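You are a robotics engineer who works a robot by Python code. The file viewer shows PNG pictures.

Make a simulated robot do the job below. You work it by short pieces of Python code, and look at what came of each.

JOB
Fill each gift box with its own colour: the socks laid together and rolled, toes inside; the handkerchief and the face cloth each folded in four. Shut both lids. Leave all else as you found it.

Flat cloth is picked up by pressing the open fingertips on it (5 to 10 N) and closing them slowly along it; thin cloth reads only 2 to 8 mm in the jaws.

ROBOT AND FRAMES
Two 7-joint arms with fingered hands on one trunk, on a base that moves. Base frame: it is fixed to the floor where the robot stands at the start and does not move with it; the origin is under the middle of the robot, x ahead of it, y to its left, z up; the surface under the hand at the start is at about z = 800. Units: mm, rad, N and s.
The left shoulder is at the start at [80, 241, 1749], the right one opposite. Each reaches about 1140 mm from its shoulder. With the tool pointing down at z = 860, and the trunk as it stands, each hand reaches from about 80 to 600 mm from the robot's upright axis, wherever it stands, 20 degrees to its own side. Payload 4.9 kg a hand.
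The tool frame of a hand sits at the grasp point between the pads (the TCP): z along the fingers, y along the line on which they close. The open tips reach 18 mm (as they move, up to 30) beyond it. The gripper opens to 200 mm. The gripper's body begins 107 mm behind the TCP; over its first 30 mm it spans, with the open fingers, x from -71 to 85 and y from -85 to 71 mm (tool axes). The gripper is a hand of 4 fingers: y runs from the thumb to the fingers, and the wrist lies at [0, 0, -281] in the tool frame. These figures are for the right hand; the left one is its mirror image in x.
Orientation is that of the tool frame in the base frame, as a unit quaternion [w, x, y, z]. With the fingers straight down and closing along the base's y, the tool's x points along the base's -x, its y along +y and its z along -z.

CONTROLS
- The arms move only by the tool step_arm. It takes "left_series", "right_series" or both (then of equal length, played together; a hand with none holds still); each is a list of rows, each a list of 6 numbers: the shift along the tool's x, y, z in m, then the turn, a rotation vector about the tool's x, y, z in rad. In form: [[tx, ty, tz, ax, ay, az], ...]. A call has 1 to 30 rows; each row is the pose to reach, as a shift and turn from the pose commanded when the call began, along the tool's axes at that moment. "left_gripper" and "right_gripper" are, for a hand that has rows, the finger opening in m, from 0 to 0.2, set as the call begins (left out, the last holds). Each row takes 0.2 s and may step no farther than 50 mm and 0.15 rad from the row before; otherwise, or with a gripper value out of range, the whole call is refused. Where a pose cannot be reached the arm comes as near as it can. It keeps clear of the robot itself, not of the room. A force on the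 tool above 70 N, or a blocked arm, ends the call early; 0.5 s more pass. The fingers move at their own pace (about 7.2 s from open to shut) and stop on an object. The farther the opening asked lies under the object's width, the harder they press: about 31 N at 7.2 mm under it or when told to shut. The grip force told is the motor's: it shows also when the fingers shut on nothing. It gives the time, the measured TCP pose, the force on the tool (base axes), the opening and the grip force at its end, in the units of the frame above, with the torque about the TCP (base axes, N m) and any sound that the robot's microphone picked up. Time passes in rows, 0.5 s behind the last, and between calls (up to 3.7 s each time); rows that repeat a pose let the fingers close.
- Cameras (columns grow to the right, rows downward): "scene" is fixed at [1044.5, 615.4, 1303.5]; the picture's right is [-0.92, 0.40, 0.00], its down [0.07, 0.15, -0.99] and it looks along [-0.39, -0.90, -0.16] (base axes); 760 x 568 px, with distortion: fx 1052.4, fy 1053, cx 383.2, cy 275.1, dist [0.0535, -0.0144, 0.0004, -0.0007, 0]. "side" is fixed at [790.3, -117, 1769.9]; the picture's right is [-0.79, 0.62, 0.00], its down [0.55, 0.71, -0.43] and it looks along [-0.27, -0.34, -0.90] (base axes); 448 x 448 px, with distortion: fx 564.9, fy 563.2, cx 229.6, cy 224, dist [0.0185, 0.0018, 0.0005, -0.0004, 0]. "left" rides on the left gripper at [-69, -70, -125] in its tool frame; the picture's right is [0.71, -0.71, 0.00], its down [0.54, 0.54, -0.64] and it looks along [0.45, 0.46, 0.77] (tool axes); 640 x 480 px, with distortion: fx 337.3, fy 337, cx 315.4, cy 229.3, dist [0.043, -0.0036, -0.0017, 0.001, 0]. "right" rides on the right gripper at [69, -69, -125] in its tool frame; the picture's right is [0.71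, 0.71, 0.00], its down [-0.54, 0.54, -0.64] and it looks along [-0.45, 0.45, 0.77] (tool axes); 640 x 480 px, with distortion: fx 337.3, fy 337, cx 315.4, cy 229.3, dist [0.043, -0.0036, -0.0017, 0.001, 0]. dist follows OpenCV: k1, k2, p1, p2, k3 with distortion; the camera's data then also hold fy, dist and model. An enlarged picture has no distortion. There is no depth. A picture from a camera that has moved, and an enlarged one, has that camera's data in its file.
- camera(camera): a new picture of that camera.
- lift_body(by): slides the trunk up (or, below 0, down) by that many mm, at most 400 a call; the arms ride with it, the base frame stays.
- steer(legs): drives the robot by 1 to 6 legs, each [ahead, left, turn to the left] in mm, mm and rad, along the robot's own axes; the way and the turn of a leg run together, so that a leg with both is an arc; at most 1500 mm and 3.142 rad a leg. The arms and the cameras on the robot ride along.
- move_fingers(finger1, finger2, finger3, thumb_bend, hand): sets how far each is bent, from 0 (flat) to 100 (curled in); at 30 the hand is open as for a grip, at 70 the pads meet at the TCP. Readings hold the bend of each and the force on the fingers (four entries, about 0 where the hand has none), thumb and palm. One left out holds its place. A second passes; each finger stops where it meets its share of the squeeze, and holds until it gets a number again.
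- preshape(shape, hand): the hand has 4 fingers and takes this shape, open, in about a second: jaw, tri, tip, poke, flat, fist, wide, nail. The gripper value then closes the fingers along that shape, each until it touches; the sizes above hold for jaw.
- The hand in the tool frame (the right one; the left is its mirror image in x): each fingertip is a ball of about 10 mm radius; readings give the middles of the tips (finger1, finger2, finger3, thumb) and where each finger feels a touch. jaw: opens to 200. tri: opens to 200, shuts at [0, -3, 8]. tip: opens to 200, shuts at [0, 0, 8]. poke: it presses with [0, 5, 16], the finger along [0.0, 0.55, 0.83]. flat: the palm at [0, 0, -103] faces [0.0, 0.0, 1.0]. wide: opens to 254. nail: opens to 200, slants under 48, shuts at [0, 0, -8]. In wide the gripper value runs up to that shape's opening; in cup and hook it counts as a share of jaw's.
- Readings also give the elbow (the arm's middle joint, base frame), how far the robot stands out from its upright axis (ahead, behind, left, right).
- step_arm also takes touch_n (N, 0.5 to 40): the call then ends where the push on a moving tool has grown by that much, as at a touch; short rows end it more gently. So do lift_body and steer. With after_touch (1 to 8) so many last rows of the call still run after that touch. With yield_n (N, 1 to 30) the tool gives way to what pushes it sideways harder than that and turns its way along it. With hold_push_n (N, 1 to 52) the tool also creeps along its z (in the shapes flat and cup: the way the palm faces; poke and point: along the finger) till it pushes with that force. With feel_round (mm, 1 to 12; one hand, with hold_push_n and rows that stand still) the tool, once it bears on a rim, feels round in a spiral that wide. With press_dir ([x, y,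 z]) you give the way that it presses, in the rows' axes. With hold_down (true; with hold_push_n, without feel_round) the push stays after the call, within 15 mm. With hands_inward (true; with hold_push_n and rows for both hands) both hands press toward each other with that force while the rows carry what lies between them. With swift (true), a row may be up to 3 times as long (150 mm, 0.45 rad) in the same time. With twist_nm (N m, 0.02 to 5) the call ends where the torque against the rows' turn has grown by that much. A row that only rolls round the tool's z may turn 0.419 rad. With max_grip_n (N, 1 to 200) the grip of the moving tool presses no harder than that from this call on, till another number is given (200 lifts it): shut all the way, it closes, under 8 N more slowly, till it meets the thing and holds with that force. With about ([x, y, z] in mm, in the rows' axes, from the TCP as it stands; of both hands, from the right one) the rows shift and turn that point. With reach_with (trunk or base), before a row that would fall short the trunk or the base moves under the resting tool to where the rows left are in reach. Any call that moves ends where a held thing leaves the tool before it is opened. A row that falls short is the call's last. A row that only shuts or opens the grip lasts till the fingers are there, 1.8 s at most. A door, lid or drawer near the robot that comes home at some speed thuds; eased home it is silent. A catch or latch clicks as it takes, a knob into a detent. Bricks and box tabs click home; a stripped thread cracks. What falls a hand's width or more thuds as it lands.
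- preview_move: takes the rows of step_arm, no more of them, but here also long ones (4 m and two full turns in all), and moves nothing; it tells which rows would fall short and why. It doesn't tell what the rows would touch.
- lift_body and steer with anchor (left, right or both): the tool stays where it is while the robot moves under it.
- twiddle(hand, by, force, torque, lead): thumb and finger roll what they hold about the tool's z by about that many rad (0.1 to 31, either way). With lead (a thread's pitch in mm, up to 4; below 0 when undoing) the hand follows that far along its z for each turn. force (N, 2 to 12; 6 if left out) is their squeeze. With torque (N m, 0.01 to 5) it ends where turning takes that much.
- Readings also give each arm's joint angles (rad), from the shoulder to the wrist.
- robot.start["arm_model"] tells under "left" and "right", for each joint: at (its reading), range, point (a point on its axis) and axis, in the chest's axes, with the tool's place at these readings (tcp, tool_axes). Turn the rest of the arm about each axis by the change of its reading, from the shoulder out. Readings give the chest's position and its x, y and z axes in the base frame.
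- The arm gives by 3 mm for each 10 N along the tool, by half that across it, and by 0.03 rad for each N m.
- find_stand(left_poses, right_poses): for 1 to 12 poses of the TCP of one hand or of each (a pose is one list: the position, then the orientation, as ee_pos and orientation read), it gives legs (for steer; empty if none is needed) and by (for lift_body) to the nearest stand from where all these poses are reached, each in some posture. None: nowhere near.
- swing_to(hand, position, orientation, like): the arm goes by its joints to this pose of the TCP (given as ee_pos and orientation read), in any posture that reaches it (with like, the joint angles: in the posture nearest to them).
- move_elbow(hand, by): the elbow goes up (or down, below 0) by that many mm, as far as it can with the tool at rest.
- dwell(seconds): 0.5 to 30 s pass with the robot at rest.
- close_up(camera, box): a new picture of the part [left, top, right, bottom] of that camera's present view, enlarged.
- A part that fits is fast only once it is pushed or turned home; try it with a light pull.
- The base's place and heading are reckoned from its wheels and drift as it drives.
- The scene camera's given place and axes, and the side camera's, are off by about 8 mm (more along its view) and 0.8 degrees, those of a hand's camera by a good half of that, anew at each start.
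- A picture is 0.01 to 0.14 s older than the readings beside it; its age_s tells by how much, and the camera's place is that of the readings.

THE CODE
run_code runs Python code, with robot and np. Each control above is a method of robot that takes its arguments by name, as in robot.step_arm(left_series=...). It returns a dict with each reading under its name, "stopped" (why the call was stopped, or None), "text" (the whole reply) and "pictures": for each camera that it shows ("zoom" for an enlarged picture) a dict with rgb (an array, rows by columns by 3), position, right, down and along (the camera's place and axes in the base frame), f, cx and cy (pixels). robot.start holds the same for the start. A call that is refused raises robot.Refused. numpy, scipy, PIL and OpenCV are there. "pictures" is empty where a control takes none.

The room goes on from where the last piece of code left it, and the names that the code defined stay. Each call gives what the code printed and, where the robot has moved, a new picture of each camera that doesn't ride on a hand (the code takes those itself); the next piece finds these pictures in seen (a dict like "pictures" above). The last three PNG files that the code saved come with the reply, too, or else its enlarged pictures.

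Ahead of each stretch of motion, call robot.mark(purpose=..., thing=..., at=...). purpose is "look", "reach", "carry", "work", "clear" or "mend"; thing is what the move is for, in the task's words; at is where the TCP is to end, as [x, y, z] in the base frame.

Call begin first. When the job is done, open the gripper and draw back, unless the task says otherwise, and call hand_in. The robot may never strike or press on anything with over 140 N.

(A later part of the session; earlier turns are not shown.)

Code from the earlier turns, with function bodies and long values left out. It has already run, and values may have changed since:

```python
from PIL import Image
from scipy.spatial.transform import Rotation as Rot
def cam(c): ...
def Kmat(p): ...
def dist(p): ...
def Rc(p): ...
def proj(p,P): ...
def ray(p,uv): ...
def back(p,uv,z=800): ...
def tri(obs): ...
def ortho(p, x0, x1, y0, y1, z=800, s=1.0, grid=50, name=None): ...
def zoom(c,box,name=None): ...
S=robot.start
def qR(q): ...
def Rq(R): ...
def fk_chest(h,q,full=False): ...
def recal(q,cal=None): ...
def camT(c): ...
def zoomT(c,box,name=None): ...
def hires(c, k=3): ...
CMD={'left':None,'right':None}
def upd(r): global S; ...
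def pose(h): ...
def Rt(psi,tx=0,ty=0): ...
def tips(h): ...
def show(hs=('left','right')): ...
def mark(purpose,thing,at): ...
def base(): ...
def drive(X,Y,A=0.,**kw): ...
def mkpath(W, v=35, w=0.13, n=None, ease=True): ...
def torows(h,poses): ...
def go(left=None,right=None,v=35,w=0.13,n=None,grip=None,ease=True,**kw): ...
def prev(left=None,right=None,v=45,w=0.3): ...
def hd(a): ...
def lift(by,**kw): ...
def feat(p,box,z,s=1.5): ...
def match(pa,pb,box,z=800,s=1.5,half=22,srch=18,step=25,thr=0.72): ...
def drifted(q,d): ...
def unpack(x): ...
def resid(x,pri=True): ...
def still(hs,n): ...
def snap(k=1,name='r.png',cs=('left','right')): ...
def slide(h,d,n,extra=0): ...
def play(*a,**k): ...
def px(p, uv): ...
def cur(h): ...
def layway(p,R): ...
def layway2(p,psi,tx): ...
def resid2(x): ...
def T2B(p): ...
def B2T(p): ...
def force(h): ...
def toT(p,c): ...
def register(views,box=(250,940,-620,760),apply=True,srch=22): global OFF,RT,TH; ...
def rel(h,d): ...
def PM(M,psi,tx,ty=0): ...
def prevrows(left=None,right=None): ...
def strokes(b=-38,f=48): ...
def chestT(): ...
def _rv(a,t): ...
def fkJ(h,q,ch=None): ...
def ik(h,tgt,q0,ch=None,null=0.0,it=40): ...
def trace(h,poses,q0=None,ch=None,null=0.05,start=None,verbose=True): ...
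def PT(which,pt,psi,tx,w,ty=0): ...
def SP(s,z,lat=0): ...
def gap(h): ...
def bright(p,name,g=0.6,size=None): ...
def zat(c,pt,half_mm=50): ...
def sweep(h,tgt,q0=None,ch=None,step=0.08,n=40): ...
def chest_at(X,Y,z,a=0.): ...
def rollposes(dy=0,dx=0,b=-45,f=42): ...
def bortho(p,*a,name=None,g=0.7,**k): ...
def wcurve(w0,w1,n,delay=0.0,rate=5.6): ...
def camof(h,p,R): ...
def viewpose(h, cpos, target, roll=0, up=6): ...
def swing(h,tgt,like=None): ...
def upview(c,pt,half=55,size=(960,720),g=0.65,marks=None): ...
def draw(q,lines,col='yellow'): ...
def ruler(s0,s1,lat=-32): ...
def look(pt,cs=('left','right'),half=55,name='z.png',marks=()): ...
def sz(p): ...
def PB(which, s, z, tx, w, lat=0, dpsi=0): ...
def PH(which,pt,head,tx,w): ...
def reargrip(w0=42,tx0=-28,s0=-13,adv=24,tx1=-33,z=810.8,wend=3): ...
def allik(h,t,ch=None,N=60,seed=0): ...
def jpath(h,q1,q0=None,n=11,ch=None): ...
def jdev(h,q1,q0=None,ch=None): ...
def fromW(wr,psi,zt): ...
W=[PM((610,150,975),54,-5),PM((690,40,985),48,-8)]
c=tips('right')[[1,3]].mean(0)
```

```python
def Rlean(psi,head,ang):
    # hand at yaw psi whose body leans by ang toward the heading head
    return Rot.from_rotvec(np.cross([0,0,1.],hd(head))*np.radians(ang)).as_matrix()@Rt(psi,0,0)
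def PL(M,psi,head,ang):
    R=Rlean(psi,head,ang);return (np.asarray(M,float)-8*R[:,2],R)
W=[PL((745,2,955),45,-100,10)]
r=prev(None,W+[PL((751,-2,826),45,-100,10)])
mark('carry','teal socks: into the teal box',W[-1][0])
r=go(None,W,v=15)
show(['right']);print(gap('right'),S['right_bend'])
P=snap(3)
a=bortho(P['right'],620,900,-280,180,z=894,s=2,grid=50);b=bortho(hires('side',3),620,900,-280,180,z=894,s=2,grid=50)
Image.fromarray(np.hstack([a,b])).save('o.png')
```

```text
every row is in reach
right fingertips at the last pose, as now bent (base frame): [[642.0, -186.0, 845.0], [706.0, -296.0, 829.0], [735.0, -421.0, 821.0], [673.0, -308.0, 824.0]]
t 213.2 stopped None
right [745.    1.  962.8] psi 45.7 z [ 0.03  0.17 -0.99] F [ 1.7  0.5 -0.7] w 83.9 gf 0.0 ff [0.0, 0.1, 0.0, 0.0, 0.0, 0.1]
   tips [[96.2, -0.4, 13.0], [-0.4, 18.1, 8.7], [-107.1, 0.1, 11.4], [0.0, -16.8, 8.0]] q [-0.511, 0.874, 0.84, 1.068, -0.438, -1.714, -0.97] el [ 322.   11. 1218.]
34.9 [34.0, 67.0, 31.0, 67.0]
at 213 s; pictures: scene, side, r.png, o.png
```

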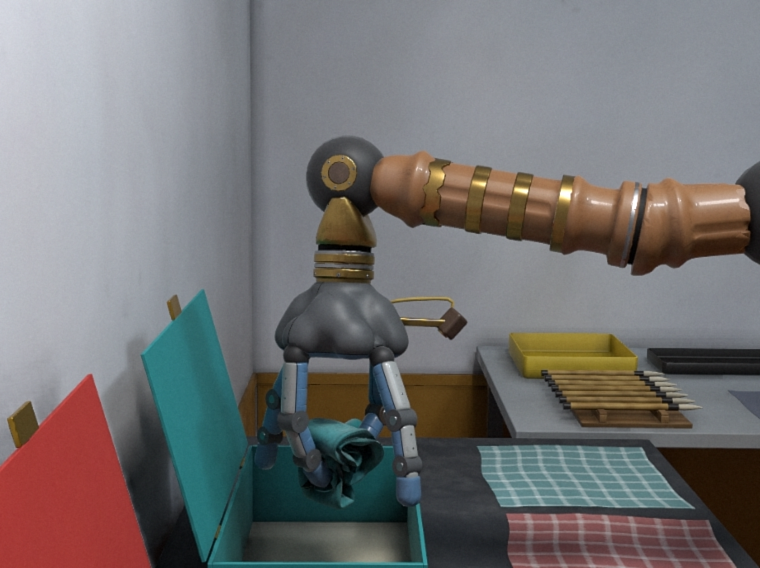

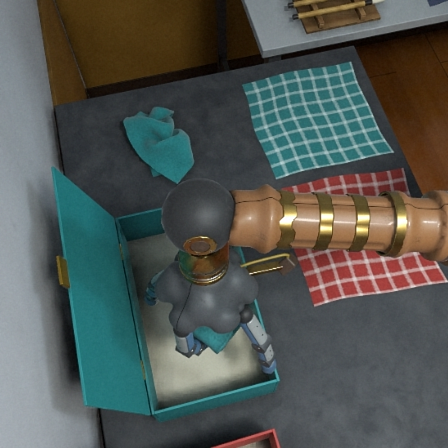

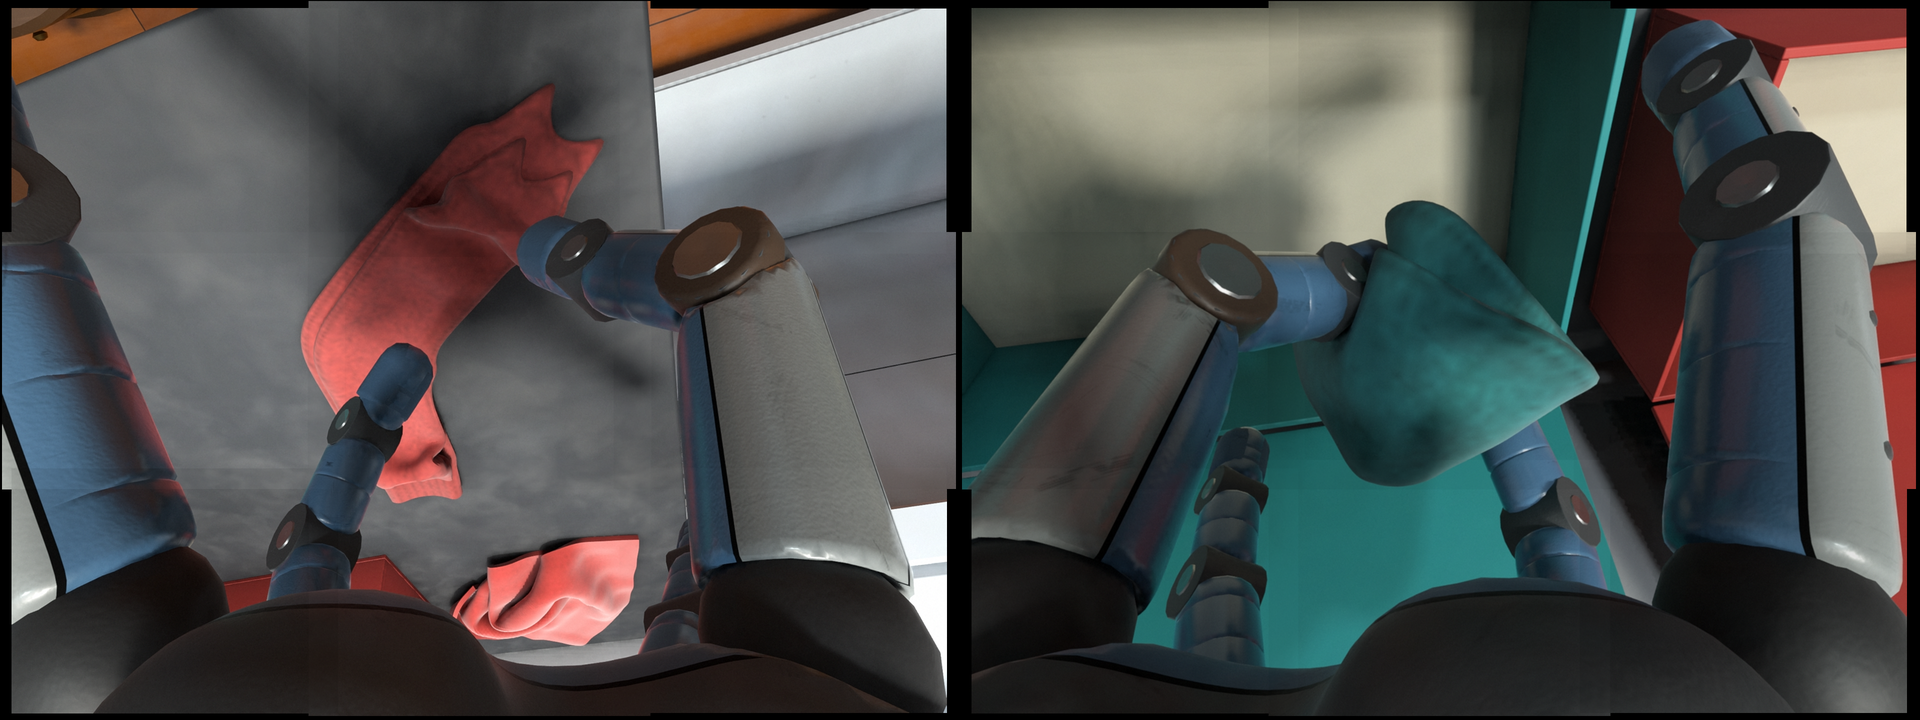

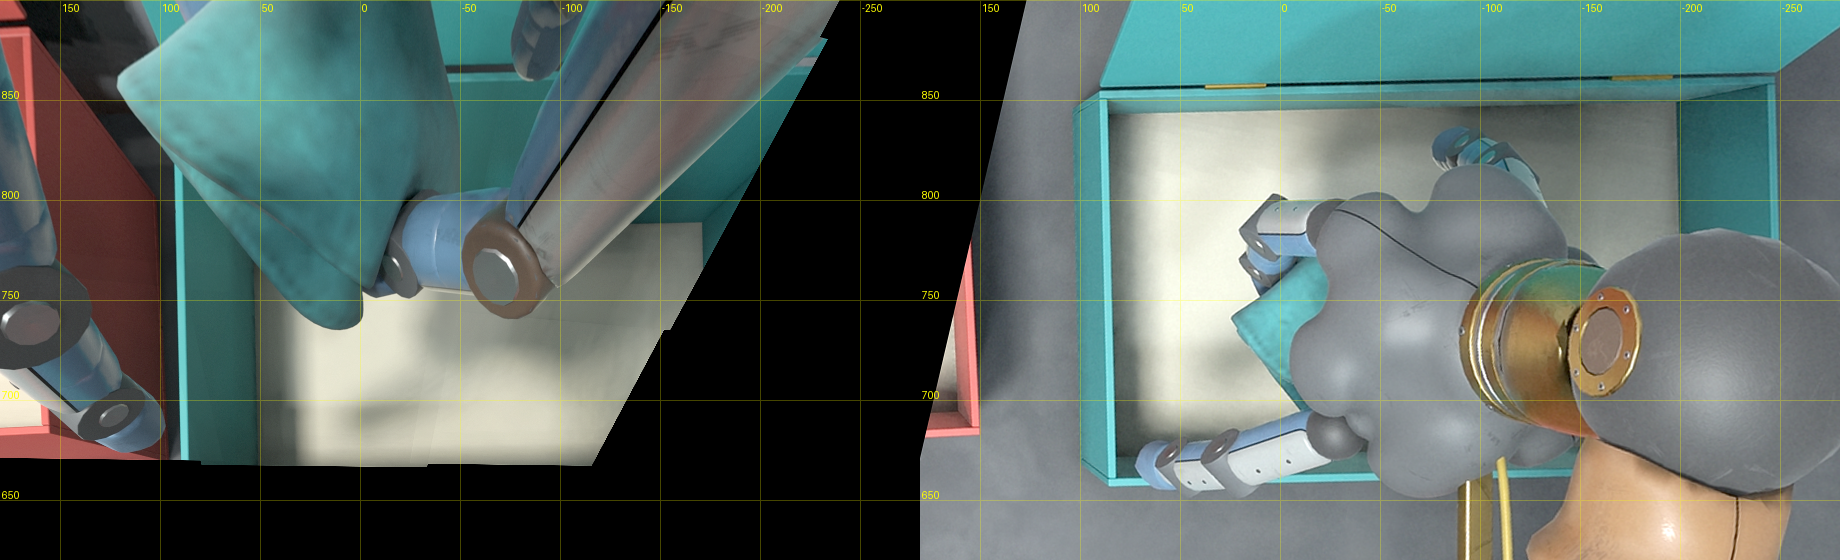

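```python
r=robot.camera(camera='side');print([k for k in r.keys()][:12])
if 'right_bend' in r: upd(r);show(['right']);print(S['right_bend'])
c=tips('right')[[1,3]].mean(0)
Z=look(c+[0,0,35],cs=('side','scene'),half=110)
```

```text
['stopped', 'text', 'taken', 'pictures']
at 213 s; pictures: z.png
```

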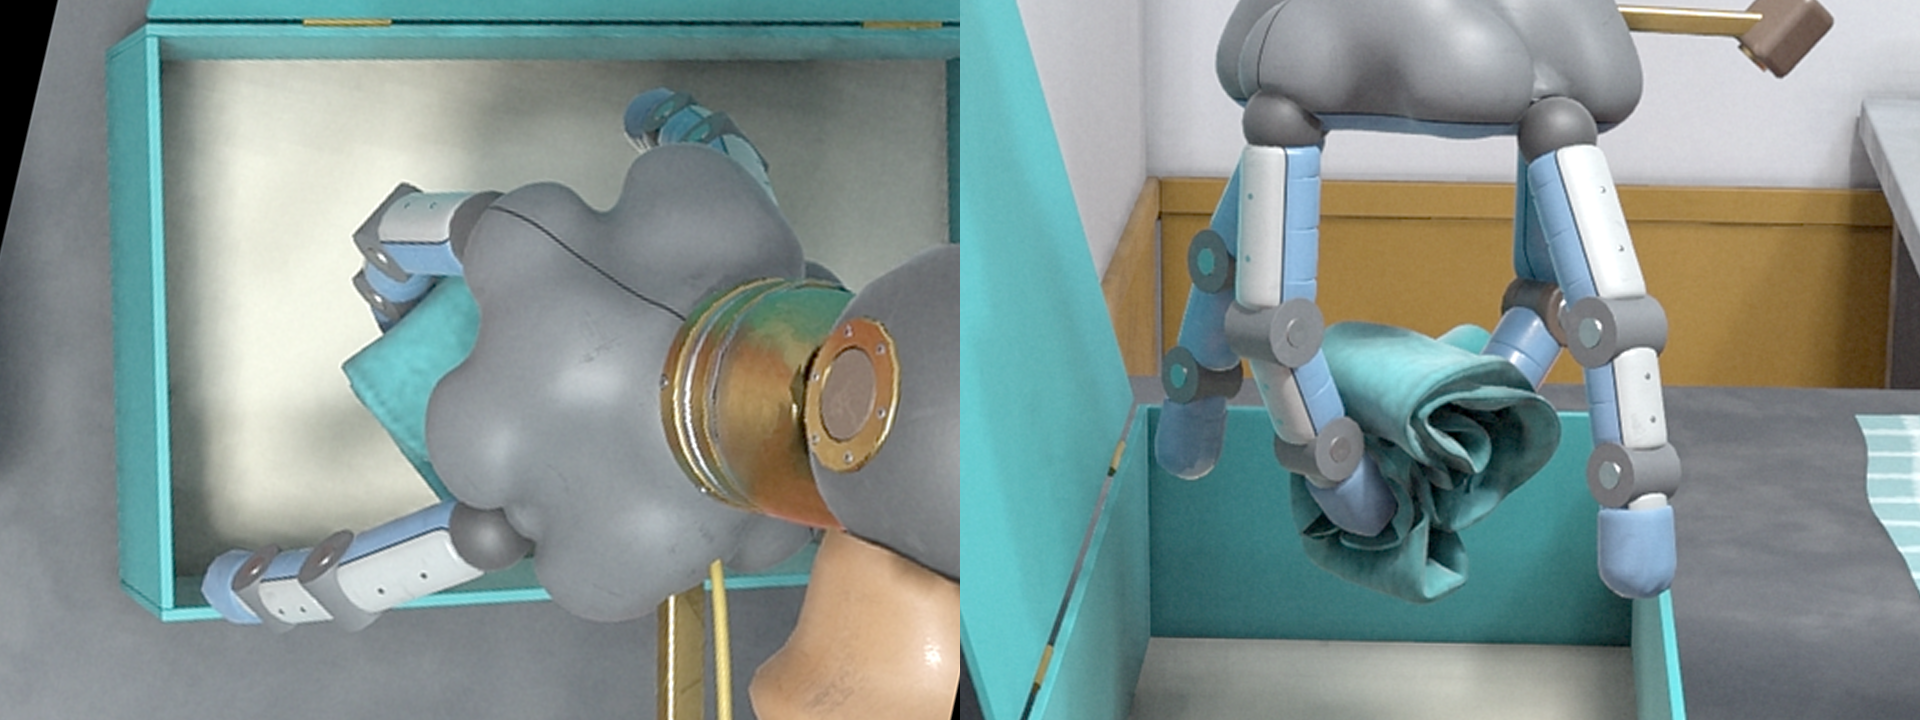

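```python
W=[PL((756,2,922),45,-100,10)]
r=go(None,W,n=7)
show(['right']);print(gap('right'),S['right_bend'],tips('right').round())
```

```text
t 215.9 stopped None
right [755.3   1.6 930.4] psi 45.7 z [ 0.03  0.17 -0.99] F [ 2.9  1.2 -0.1] w 69.1 gf 0.0 ff [0.1, 0.0, 0.1, 0.0, 0.0, 0.0]
   tips [[82.1, 0.3, 15.1], [-0.4, 18.1, 8.7], [-88.0, -0.5, 12.0], [-0.1, -17.1, 8.9]] q [-0.482, 0.892, 0.86, 0.953, -0.457, -1.62, -0.965] el [ 331.    2. 1223.]
35.2 [40.0, 67.0, 38.0, 67.0] [[697.  61. 924.]
 [769.  15. 924.]
 [818. -58. 910.]
 [744.  -9. 919.]]
at 216 s; pictures: scene, side
```

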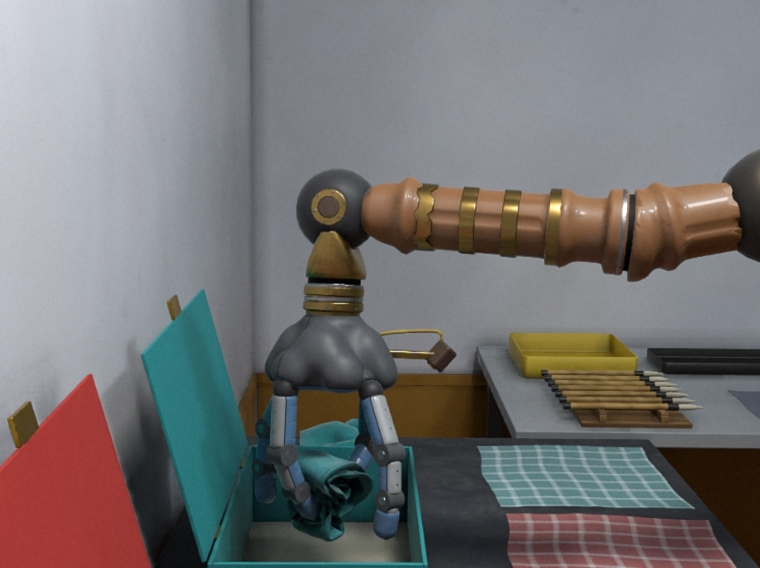

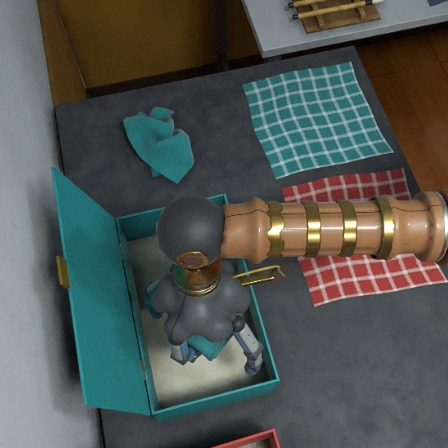

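```python
W=[PL((756,2,870),45,-100,9),PL((756,2,828),45,-100,7)]
mark('carry','teal socks: set the roll in the teal box',W[-1][0])
r=go(None,W,v=16)
show(['right']);print(gap('right'),S['right_bend'],tips('right').round())
Z=look((756,2,835),cs=('right','scene'),half=90)
```

```text
t 217.9 stopped None
right [756.5   1.3 836.3] psi 45.1 z [ 0.02  0.12 -0.99] F [-0.2 -0.5 -1.3] w 66.2 gf 0.1 ff [0.0, 0.0, 0.0, 0.0, 0.0, 0.0]
   tips [[78.5, -0.2, 13.6], [-0.2, 17.1, 8.1], [-80.4, 0.2, 12.0], [-0.1, -17.1, 8.9]] q [-0.38, 0.895, 0.812, 0.641, -0.483, -1.374, -0.881] el [ 345.  -30. 1226.]
34.2 [42.0, 67.0, 41.0, 67.0] [[701.  58. 828.]
 [769.  14. 830.]
 [814. -54. 819.]
 [745. -10. 826.]]
at 218 s; pictures: scene, side, z.png
```

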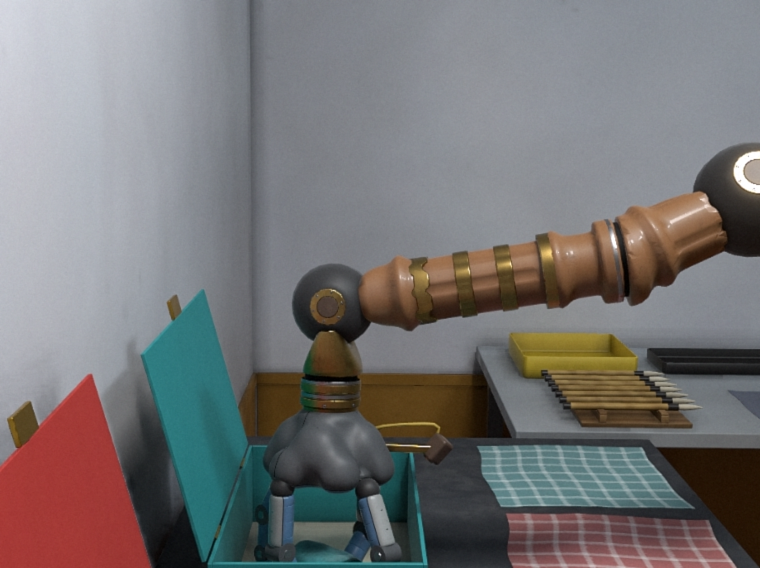

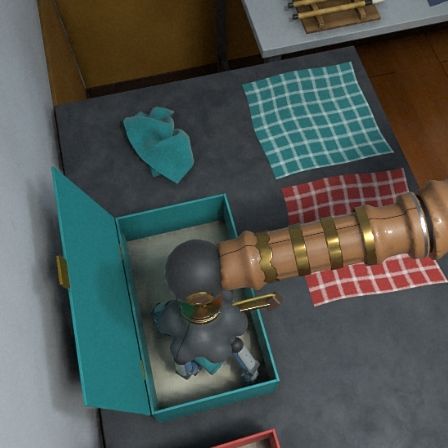

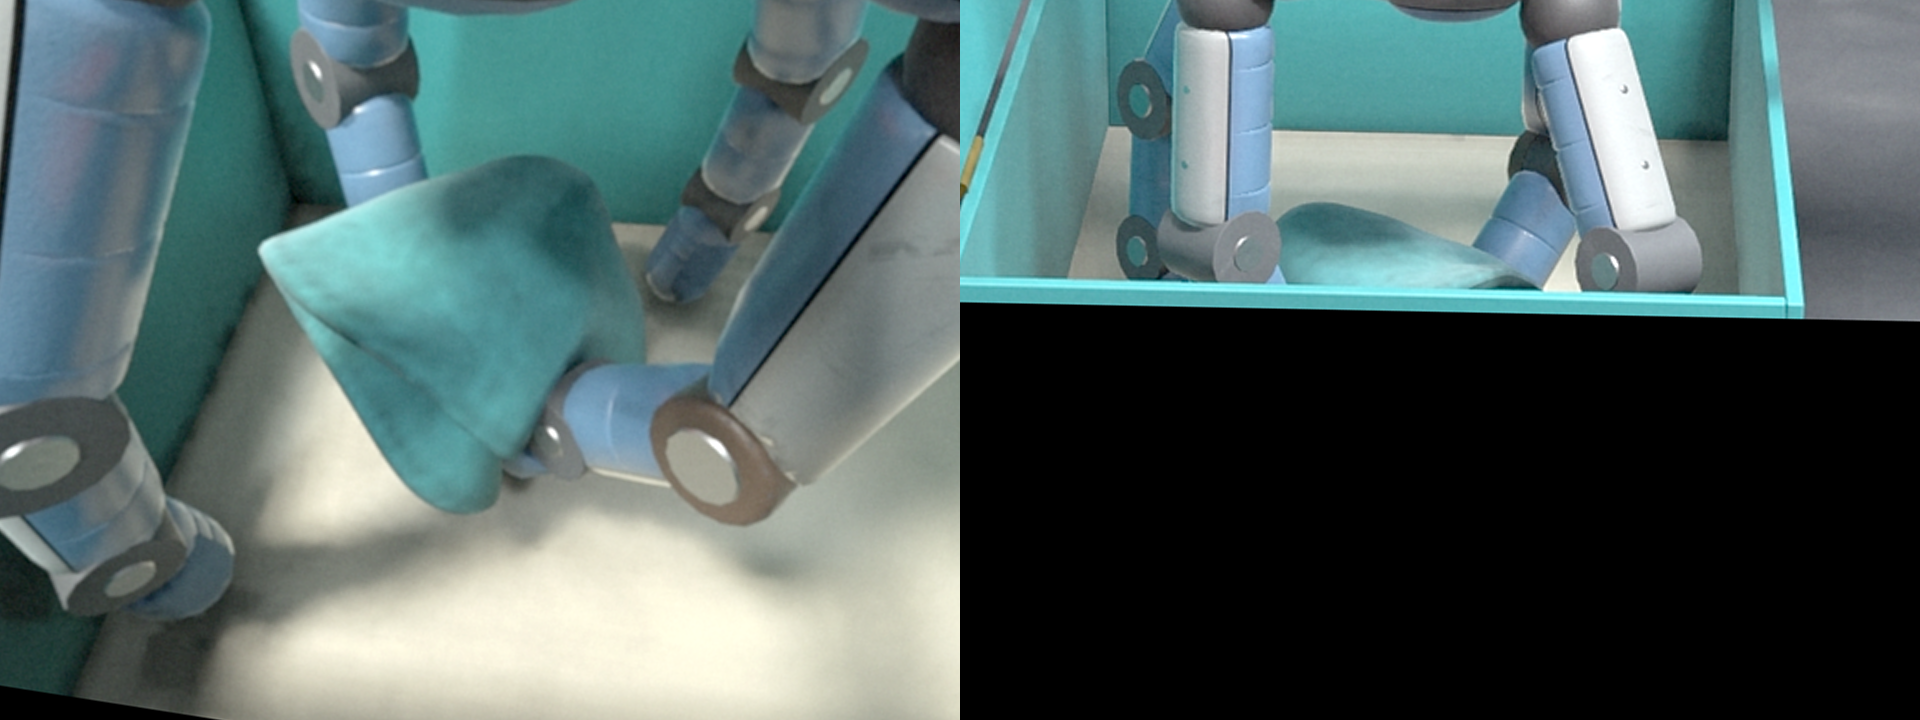

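```python
mark('clear','teal socks: let go in the box',(756,2,836))
r=upd(robot.move_fingers(finger2=46,thumb_bend=46,hand='right'))
show(['right']);print(gap('right'),S['right_bend'],tips('right').round())
Z=look((756,2,835),cs=('right','side'),half=90)
```

```text
t 219.6 stopped None
right [756.4   1.5 836.5] psi 45.1 z [ 0.02  0.12 -0.99] F [-0.1 -0.6 -1.4] w 68.8 gf 0.1 ff [0.0, 0.1, 0.0, 0.1, 0.0, 0.1]
   tips [[78.5, -0.2, 13.6], [0.0, 23.9, 8.6], [-80.4, 0.2, 12.0], [-0.2, -26.3, 7.4]] q [-0.38, 0.895, 0.812, 0.642, -0.483, -1.375, -0.881] el [ 344.  -31. 1225.]
50.2 [42.0, 64.0, 41.0, 63.0] [[701.  58. 829.]
 [774.  19. 830.]
 [814. -53. 819.]
 [738. -16. 826.]]
at 220 s; pictures: scene, side, z.png
```

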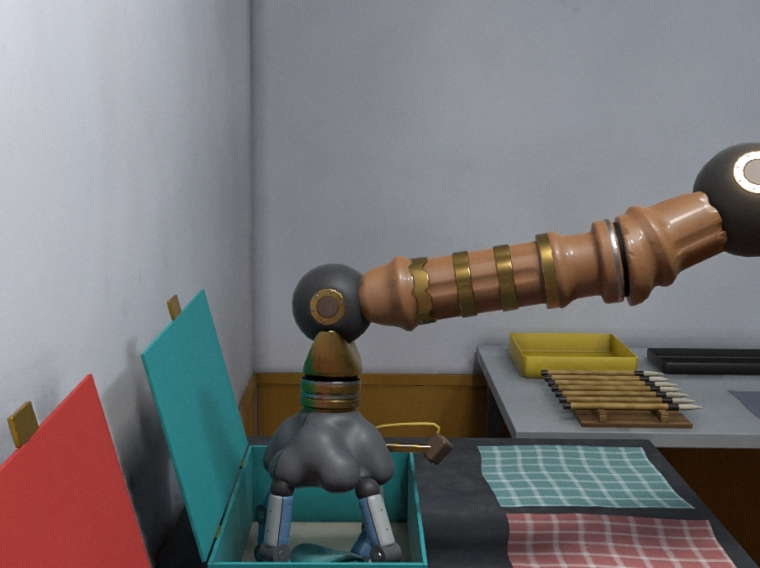

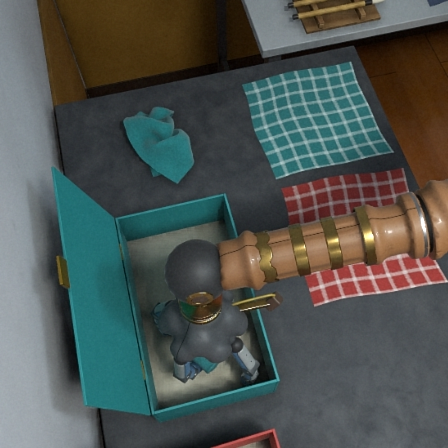

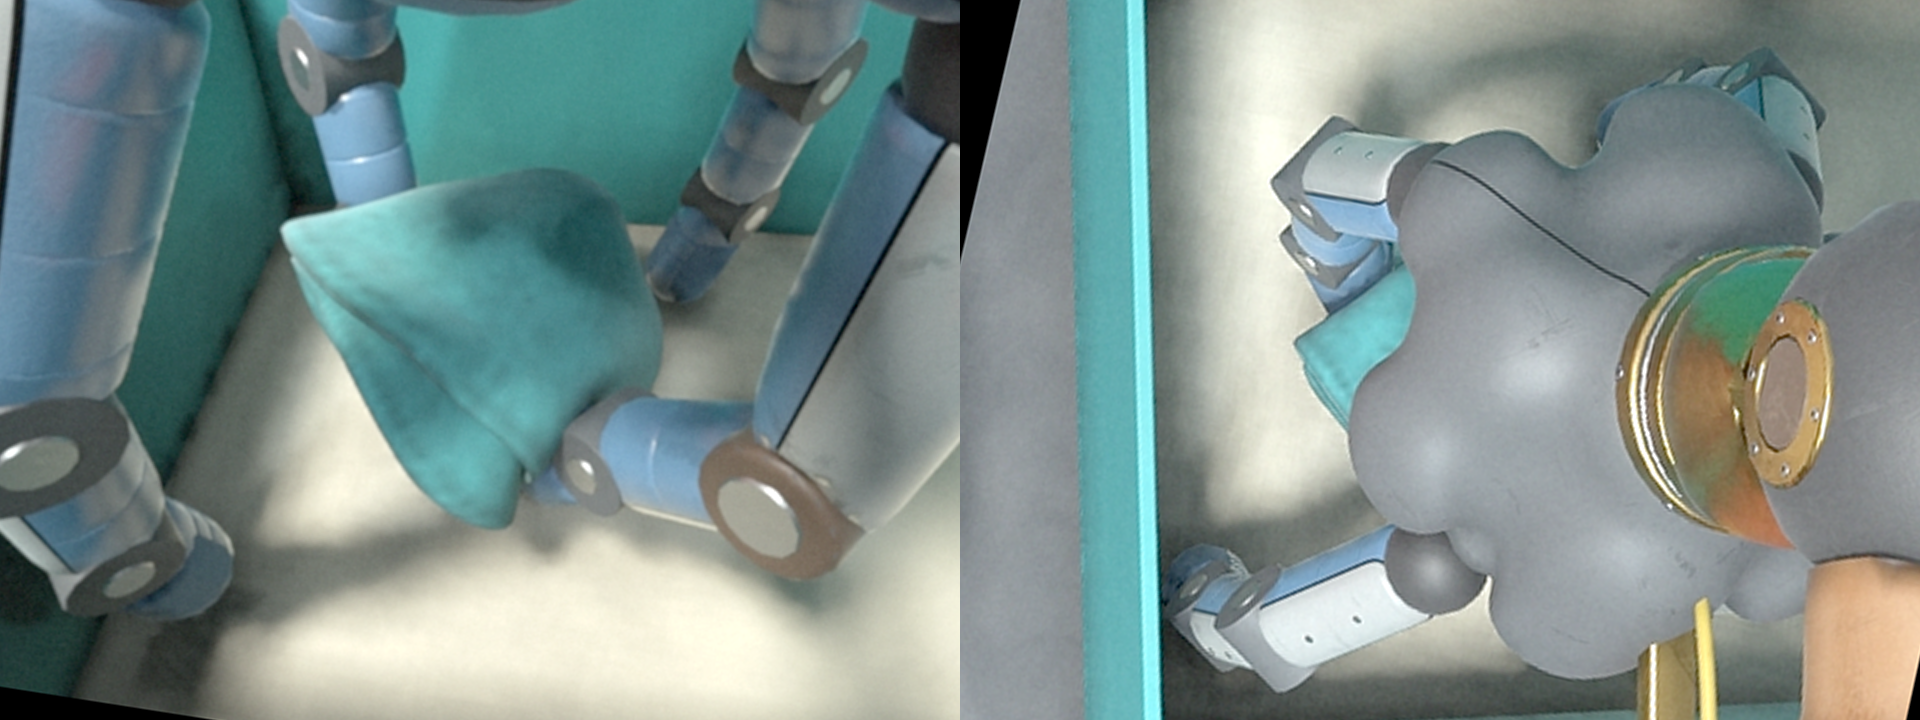

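```python
r=play(still(['right'],6),max_grip_n=30)
show(['right']);print(gap('right'),S['right_bend'],tips('right').round())
Z=look((756,2,835),cs=('right','side'),half=90)
```

```text
t 223.6 stopped None
right [756.4   1.5 836.5] psi 45.1 z [ 0.02  0.12 -0.99] F [-0.1 -0.5 -1.3] w 76.7 gf 0.0 ff [0.0, 0.0, 0.0, 0.1, 0.0, 0.0]
   tips [[59.8, -0.3, 8.8], [0.7, 69.2, 8.7], [-69.8, -0.3, 7.6], [-0.5, -69.9, 6.8]] q [-0.38, 0.895, 0.812, 0.642, -0.483, -1.375, -0.881] el [ 344.  -31. 1225.]
139.1 [50.0, 46.0, 46.0, 46.0] [[714.  44. 832.]
 [805.  51. 835.]
 [806. -47. 824.]
 [707. -47. 823.]]
at 224 s; pictures: scene, side, z.png
```

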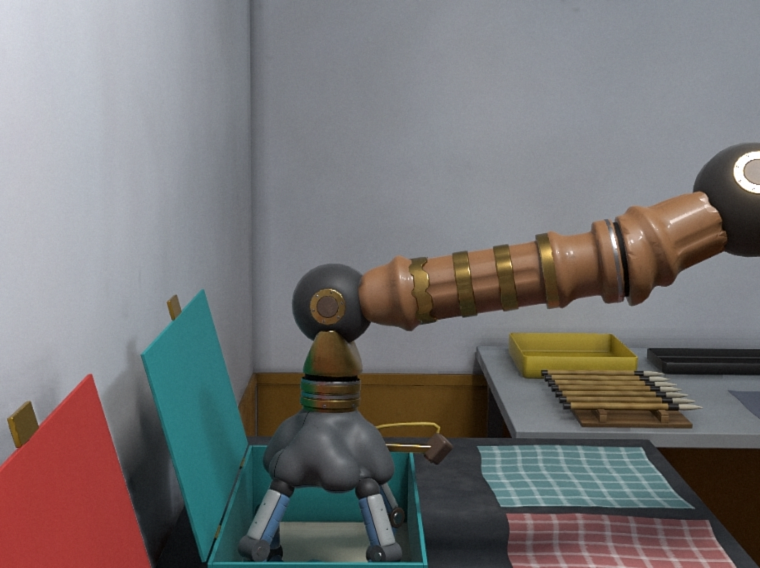

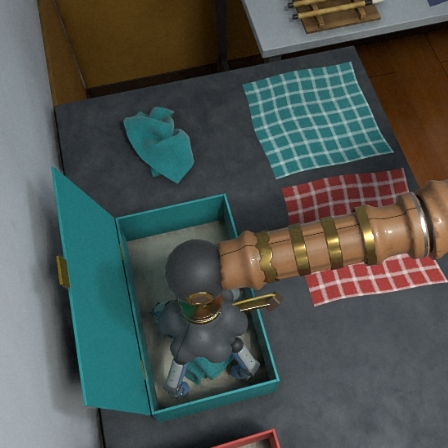

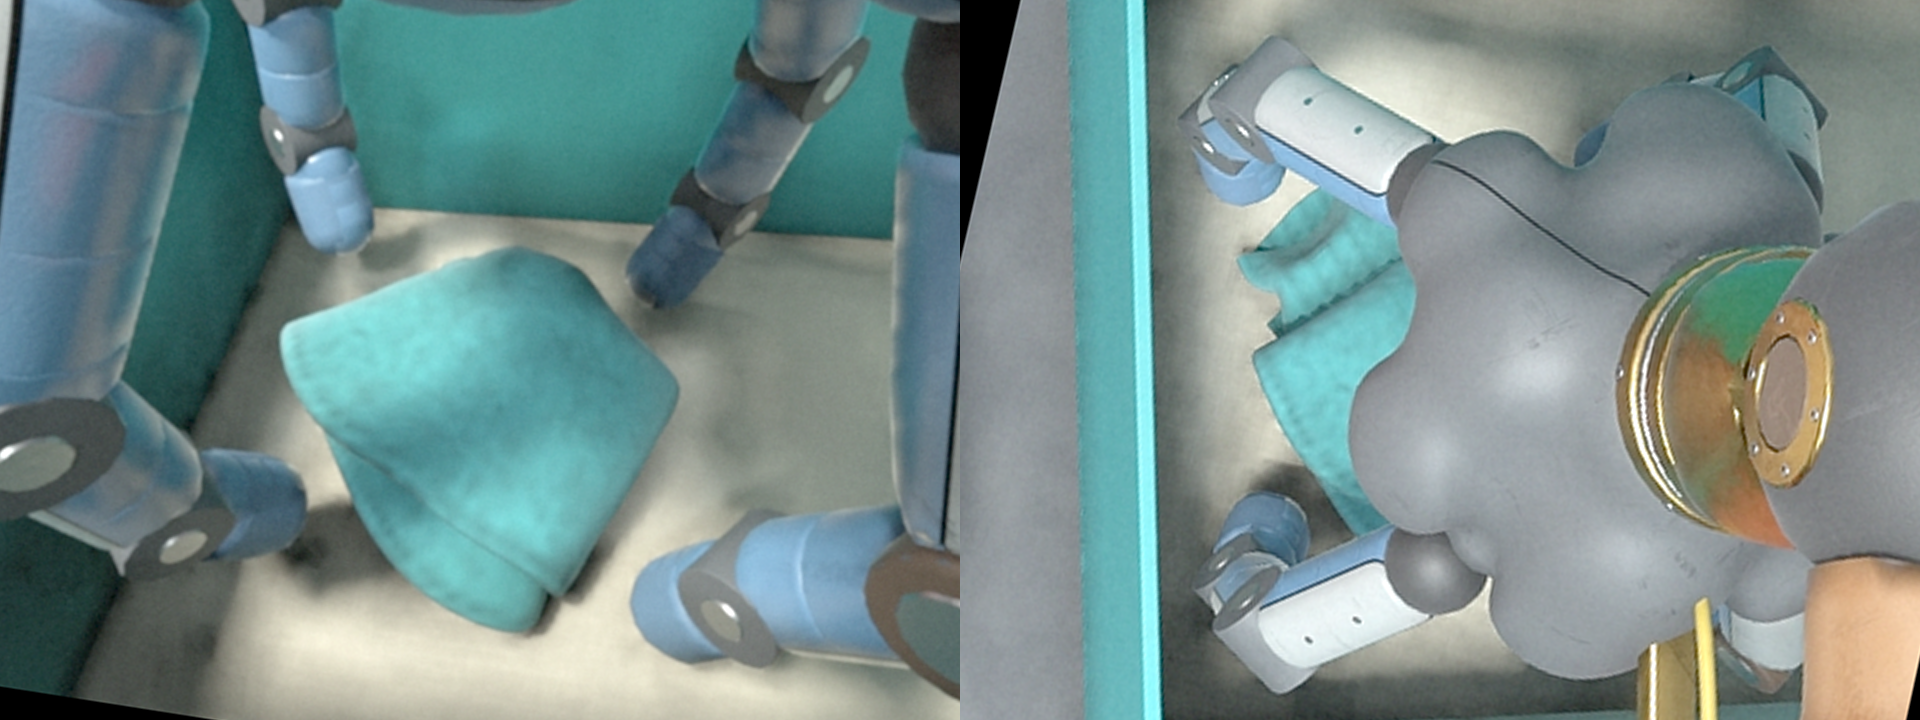

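```python
W=[PL((756,0,900),45,-100,7),PL((735,-15,985),50,-150,10)]
mark('clear','teal socks: out of the box',W[-1][0])
r=go(None,W,v=30)
show(['right'])
Z=look((756,10,825),cs=('right','side'),half=90)
vp=viewpose('right',np.array([470,-230,1040.]),(480,250,820));print(vp[0].round(),vp[1].round(2))
for tg in [PL((640,-60,1000),70,-150,12),PL((560,-100,990),85,-120,18),vp]:
    q,mg,e,pts=ik('right',tg,[0.5,1.2,-1.8,1.3,1.2,-1.2,-0.3],null=0.05,it=80)
    print(tg[0].round())
    for k,qq,m,j,el in sweep('right',tg,q0=q,n=30)[::5]:
        if m>0 and qq[2]>-1.9: print('  ',k,qq.round(2),round(m,2),j,el.round(),jdev('right',qq))
```

```text
t 225.5 stopped None
right [733.5 -14.8 993.9] psi 49.6 z [ 0.15  0.09 -0.98] F [2.4 0.6 0.5] w 76.7 gf 0.1 ff [0.1, 0.0, 0.0, 0.0, 0.1, 0.0]
   tips [[59.2, 0.5, 8.2], [0.7, 69.2, 8.7], [-69.8, -0.3, 7.6], [-0.5, -69.9, 6.8]] q [-0.599, 0.782, 0.81, 1.318, -0.44, -1.735, -1.065] el [ 287.   25. 1186.]
[474. -82. 984.] [[-0.72 -0.69  0.01]
 [-0.59  0.62  0.52]
 [-0.37  0.37 -0.85]]
[ 639.  -61. 1008.]
   1 [ 0.79  1.26 -1.73  1.71  1.15 -1.27 -0.24] 0.73 6 [ 322. -403. 1341.] (422, 963, 971)
   6 [ 0.8   1.05 -1.53  1.71  0.99 -1.47 -0.35] 0.54 6 [ 294. -382. 1263.] (329, 963, 959)
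   11 [ 0.77  0.85 -1.32  1.71  0.81 -1.64 -0.49] 0.37 6 [ 269. -341. 1197.] (248, 963, 939)
   16 [ 0.68  0.68 -1.08  1.71  0.64 -1.77 -0.63] 0.24 6 [ 249. -289. 1150.] (185, 963, 914)
   21 [ 0.53  0.56 -0.82  1.71  0.48 -1.85 -0.77] 0.16 6 [ 236. -238. 1121.] (141, 963, 891)
   26 [ 0.34  0.48 -0.54  1.71  0.34 -1.9  -0.9 ] 0.1 6 [ 227. -192. 1105.] (107, 963, 872)
[ 559. -102.  998.]
   1 [ 1.06  1.22 -1.81  1.9   1.21 -1.16 -0.59] 0.66 4 [ 233. -476. 1324.] (444, 952, 971)
   6 [ 1.1   0.99 -1.64  1.9   1.08 -1.38 -0.7 ] 0.62 6 [ 200. -446. 1239.] (355, 952, 958)
   11 [ 1.1   0.77 -1.46  1.9   0.94 -1.59 -0.82] 0.42 6 [ 175. -394. 1168.] (278, 952, 936)
   16 [ 1.03  0.57 -1.25  1.9   0.79 -1.75 -0.96] 0.26 6 [ 159. -330. 1117.] (223, 952, 908)
   21 [ 0.89  0.43 -1.    1.9   0.65 -1.86 -1.1 ] 0.14 6 [ 152. -270. 1088.] (183, 952, 885)
   26 [ 0.68  0.34 -0.71  1.9   0.53 -1.93 -1.21] 0.07 6 [ 150. -224. 1074.] (151, 952, 869)
[474. -82. 984.]
   6 [ 1.28  1.01 -1.8   1.95  1.39 -1.22 -1.67] 0.58 1 [ 139. -478. 1239.] (371, 932, 974)
   11 [ 1.33  0.77 -1.65  1.95  1.25 -1.47 -1.74] 0.54 1 [ 109. -424. 1164.] (293, 932, 956)
   16 [ 1.33  0.55 -1.48  1.95  1.1  -1.69 -1.83] 0.32 6 [  92. -353. 1107.] (239, 932, 928)
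   21 [ 1.24  0.36 -1.25  1.95  0.96 -1.86 -1.94] 0.14 6 [  88. -282. 1072.] (209, 932, 899)
   26 [ 1.05  0.25 -0.97  1.95  0.84 -1.97 -2.03] 0.04 6 [  90. -231. 1057.] (184, 932, 880)
at 225 s; pictures: scene, side, z.png
```

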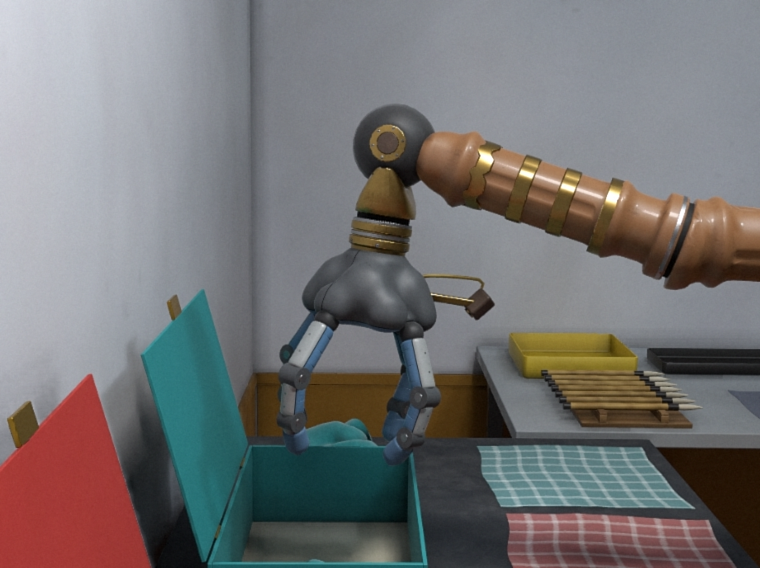

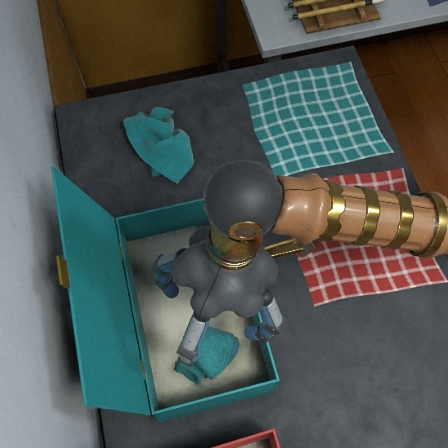

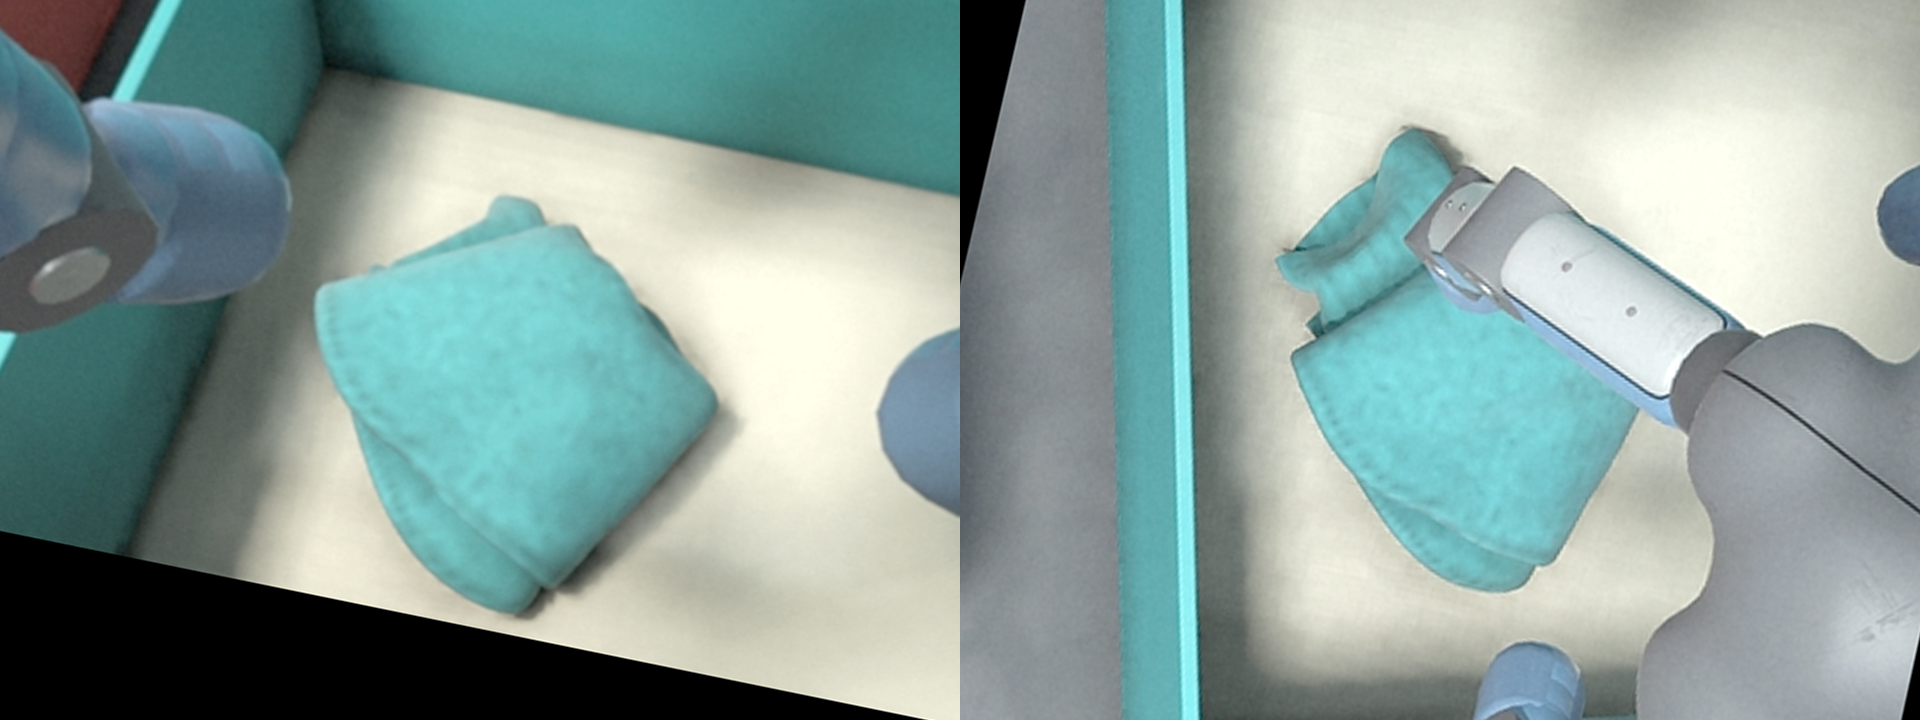

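```python
vp=viewpose('right',np.array([400,-250,1030.]),(480,260,830));print(vp[0].round(),vp[1].round(2))
mark('clear','right hand back from the teal box',vp[0])
r=upd(robot.move_elbow(hand='right',by=-120));CMD['right']=None
show(['right'])
W=[PL((620,-40,990),70,-110,28),vp]
r=prev(None,W)
```

```text
[ 424. -100.  983.] [[-0.79 -0.61  0.09]
 [-0.46  0.68  0.57]
 [-0.41  0.4  -0.82]]
t 227.5 stopped None
right [733.2 -15.2 993.5] psi 49.6 z [ 0.15  0.09 -0.99] F [-0.1  1.6 -1.7] w 76.7 gf 0.0 ff [0.1, 0.0, 0.0, 0.0, 0.0, 0.1]
   tips [[59.2, 0.5, 8.2], [0.7, 69.2, 8.7], [-69.8, -0.3, 7.6], [-0.5, -69.9, 6.8]] q [-0.182, 0.651, 0.075, 1.316, 0.024, -1.803, -0.74] el [ 292.  -87. 1153.]
every row is in reach
right fingertips at the last pose, as now bent (base frame): [[299.0, -264.0, 951.0], [333.0, -197.0, 1002.0], [416.0, -251.0, 1004.0], [373.0, -319.0, 947.0]]
at 228 s; pictures: scene, side
```

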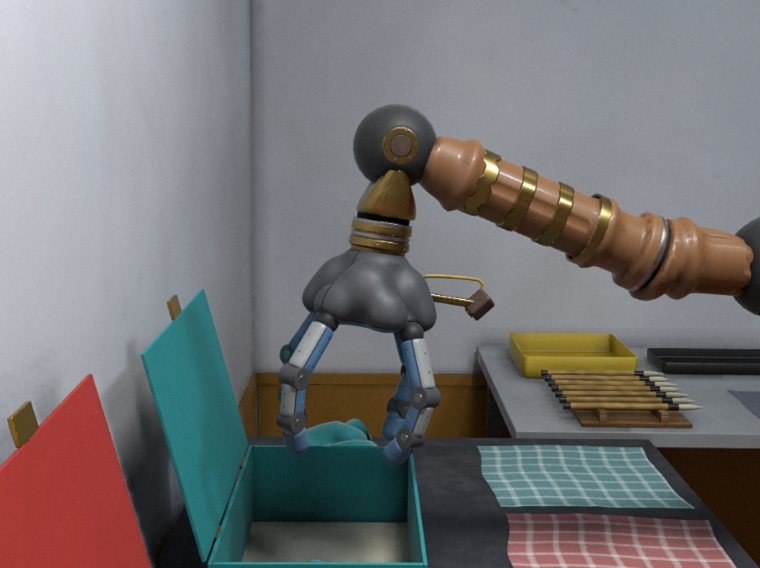

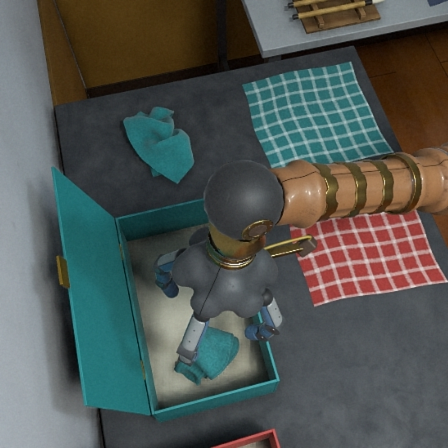

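```python
vp=viewpose('right',np.array([370,-335,1010.]),(480,280,840));print(vp[0].round())
W=[PL((650,-30,990),65,-100,30),vp]
r=prev(None,W)
if 'every row' in r['text']:
    mark('clear','right hand back from the teal box',vp[0])
    r=go(None,W,v=40,grip={'right':160})
show(['right']);print(S['right_shape'],S['right_bend'])
P=snap(3)
a=bortho(P['left'],290,620,480,750,z=806,s=3,grid=25,name='o.png')
```

```text
[ 398. -182.  979.]
every row is in reach
right fingertips at the last pose, as now bent (base frame): [[244.0, -325.0, 943.0], [277.0, -263.0, 1002.0], [358.0, -318.0, 1004.0], [317.0, -380.0, 939.0]]
t 234.6 stopped None
right [ 398.5 -182.9  977.7] psi 116.9 z [ 0.12  0.65 -0.75] F [ 2.3 -0.3  0.5] w 158.0 gf 0.1 ff [0.0, 0.0, 0.0, 0.0, 0.0, 0.0]
   tips [[145.8, -0.5, -12.8], [0.6, 89.9, 8.1], [-145.9, 0.0, -12.8], [-0.9, -89.4, 8.2]] q [1.614, 1.218, -2.063, 2.039, 1.665, -0.894, -1.895] el [  13. -554. 1311.]
tip [0.0, 38.0, 0.0, 39.0]
at 235 s; pictures: scene, side, r.png, o.png
```

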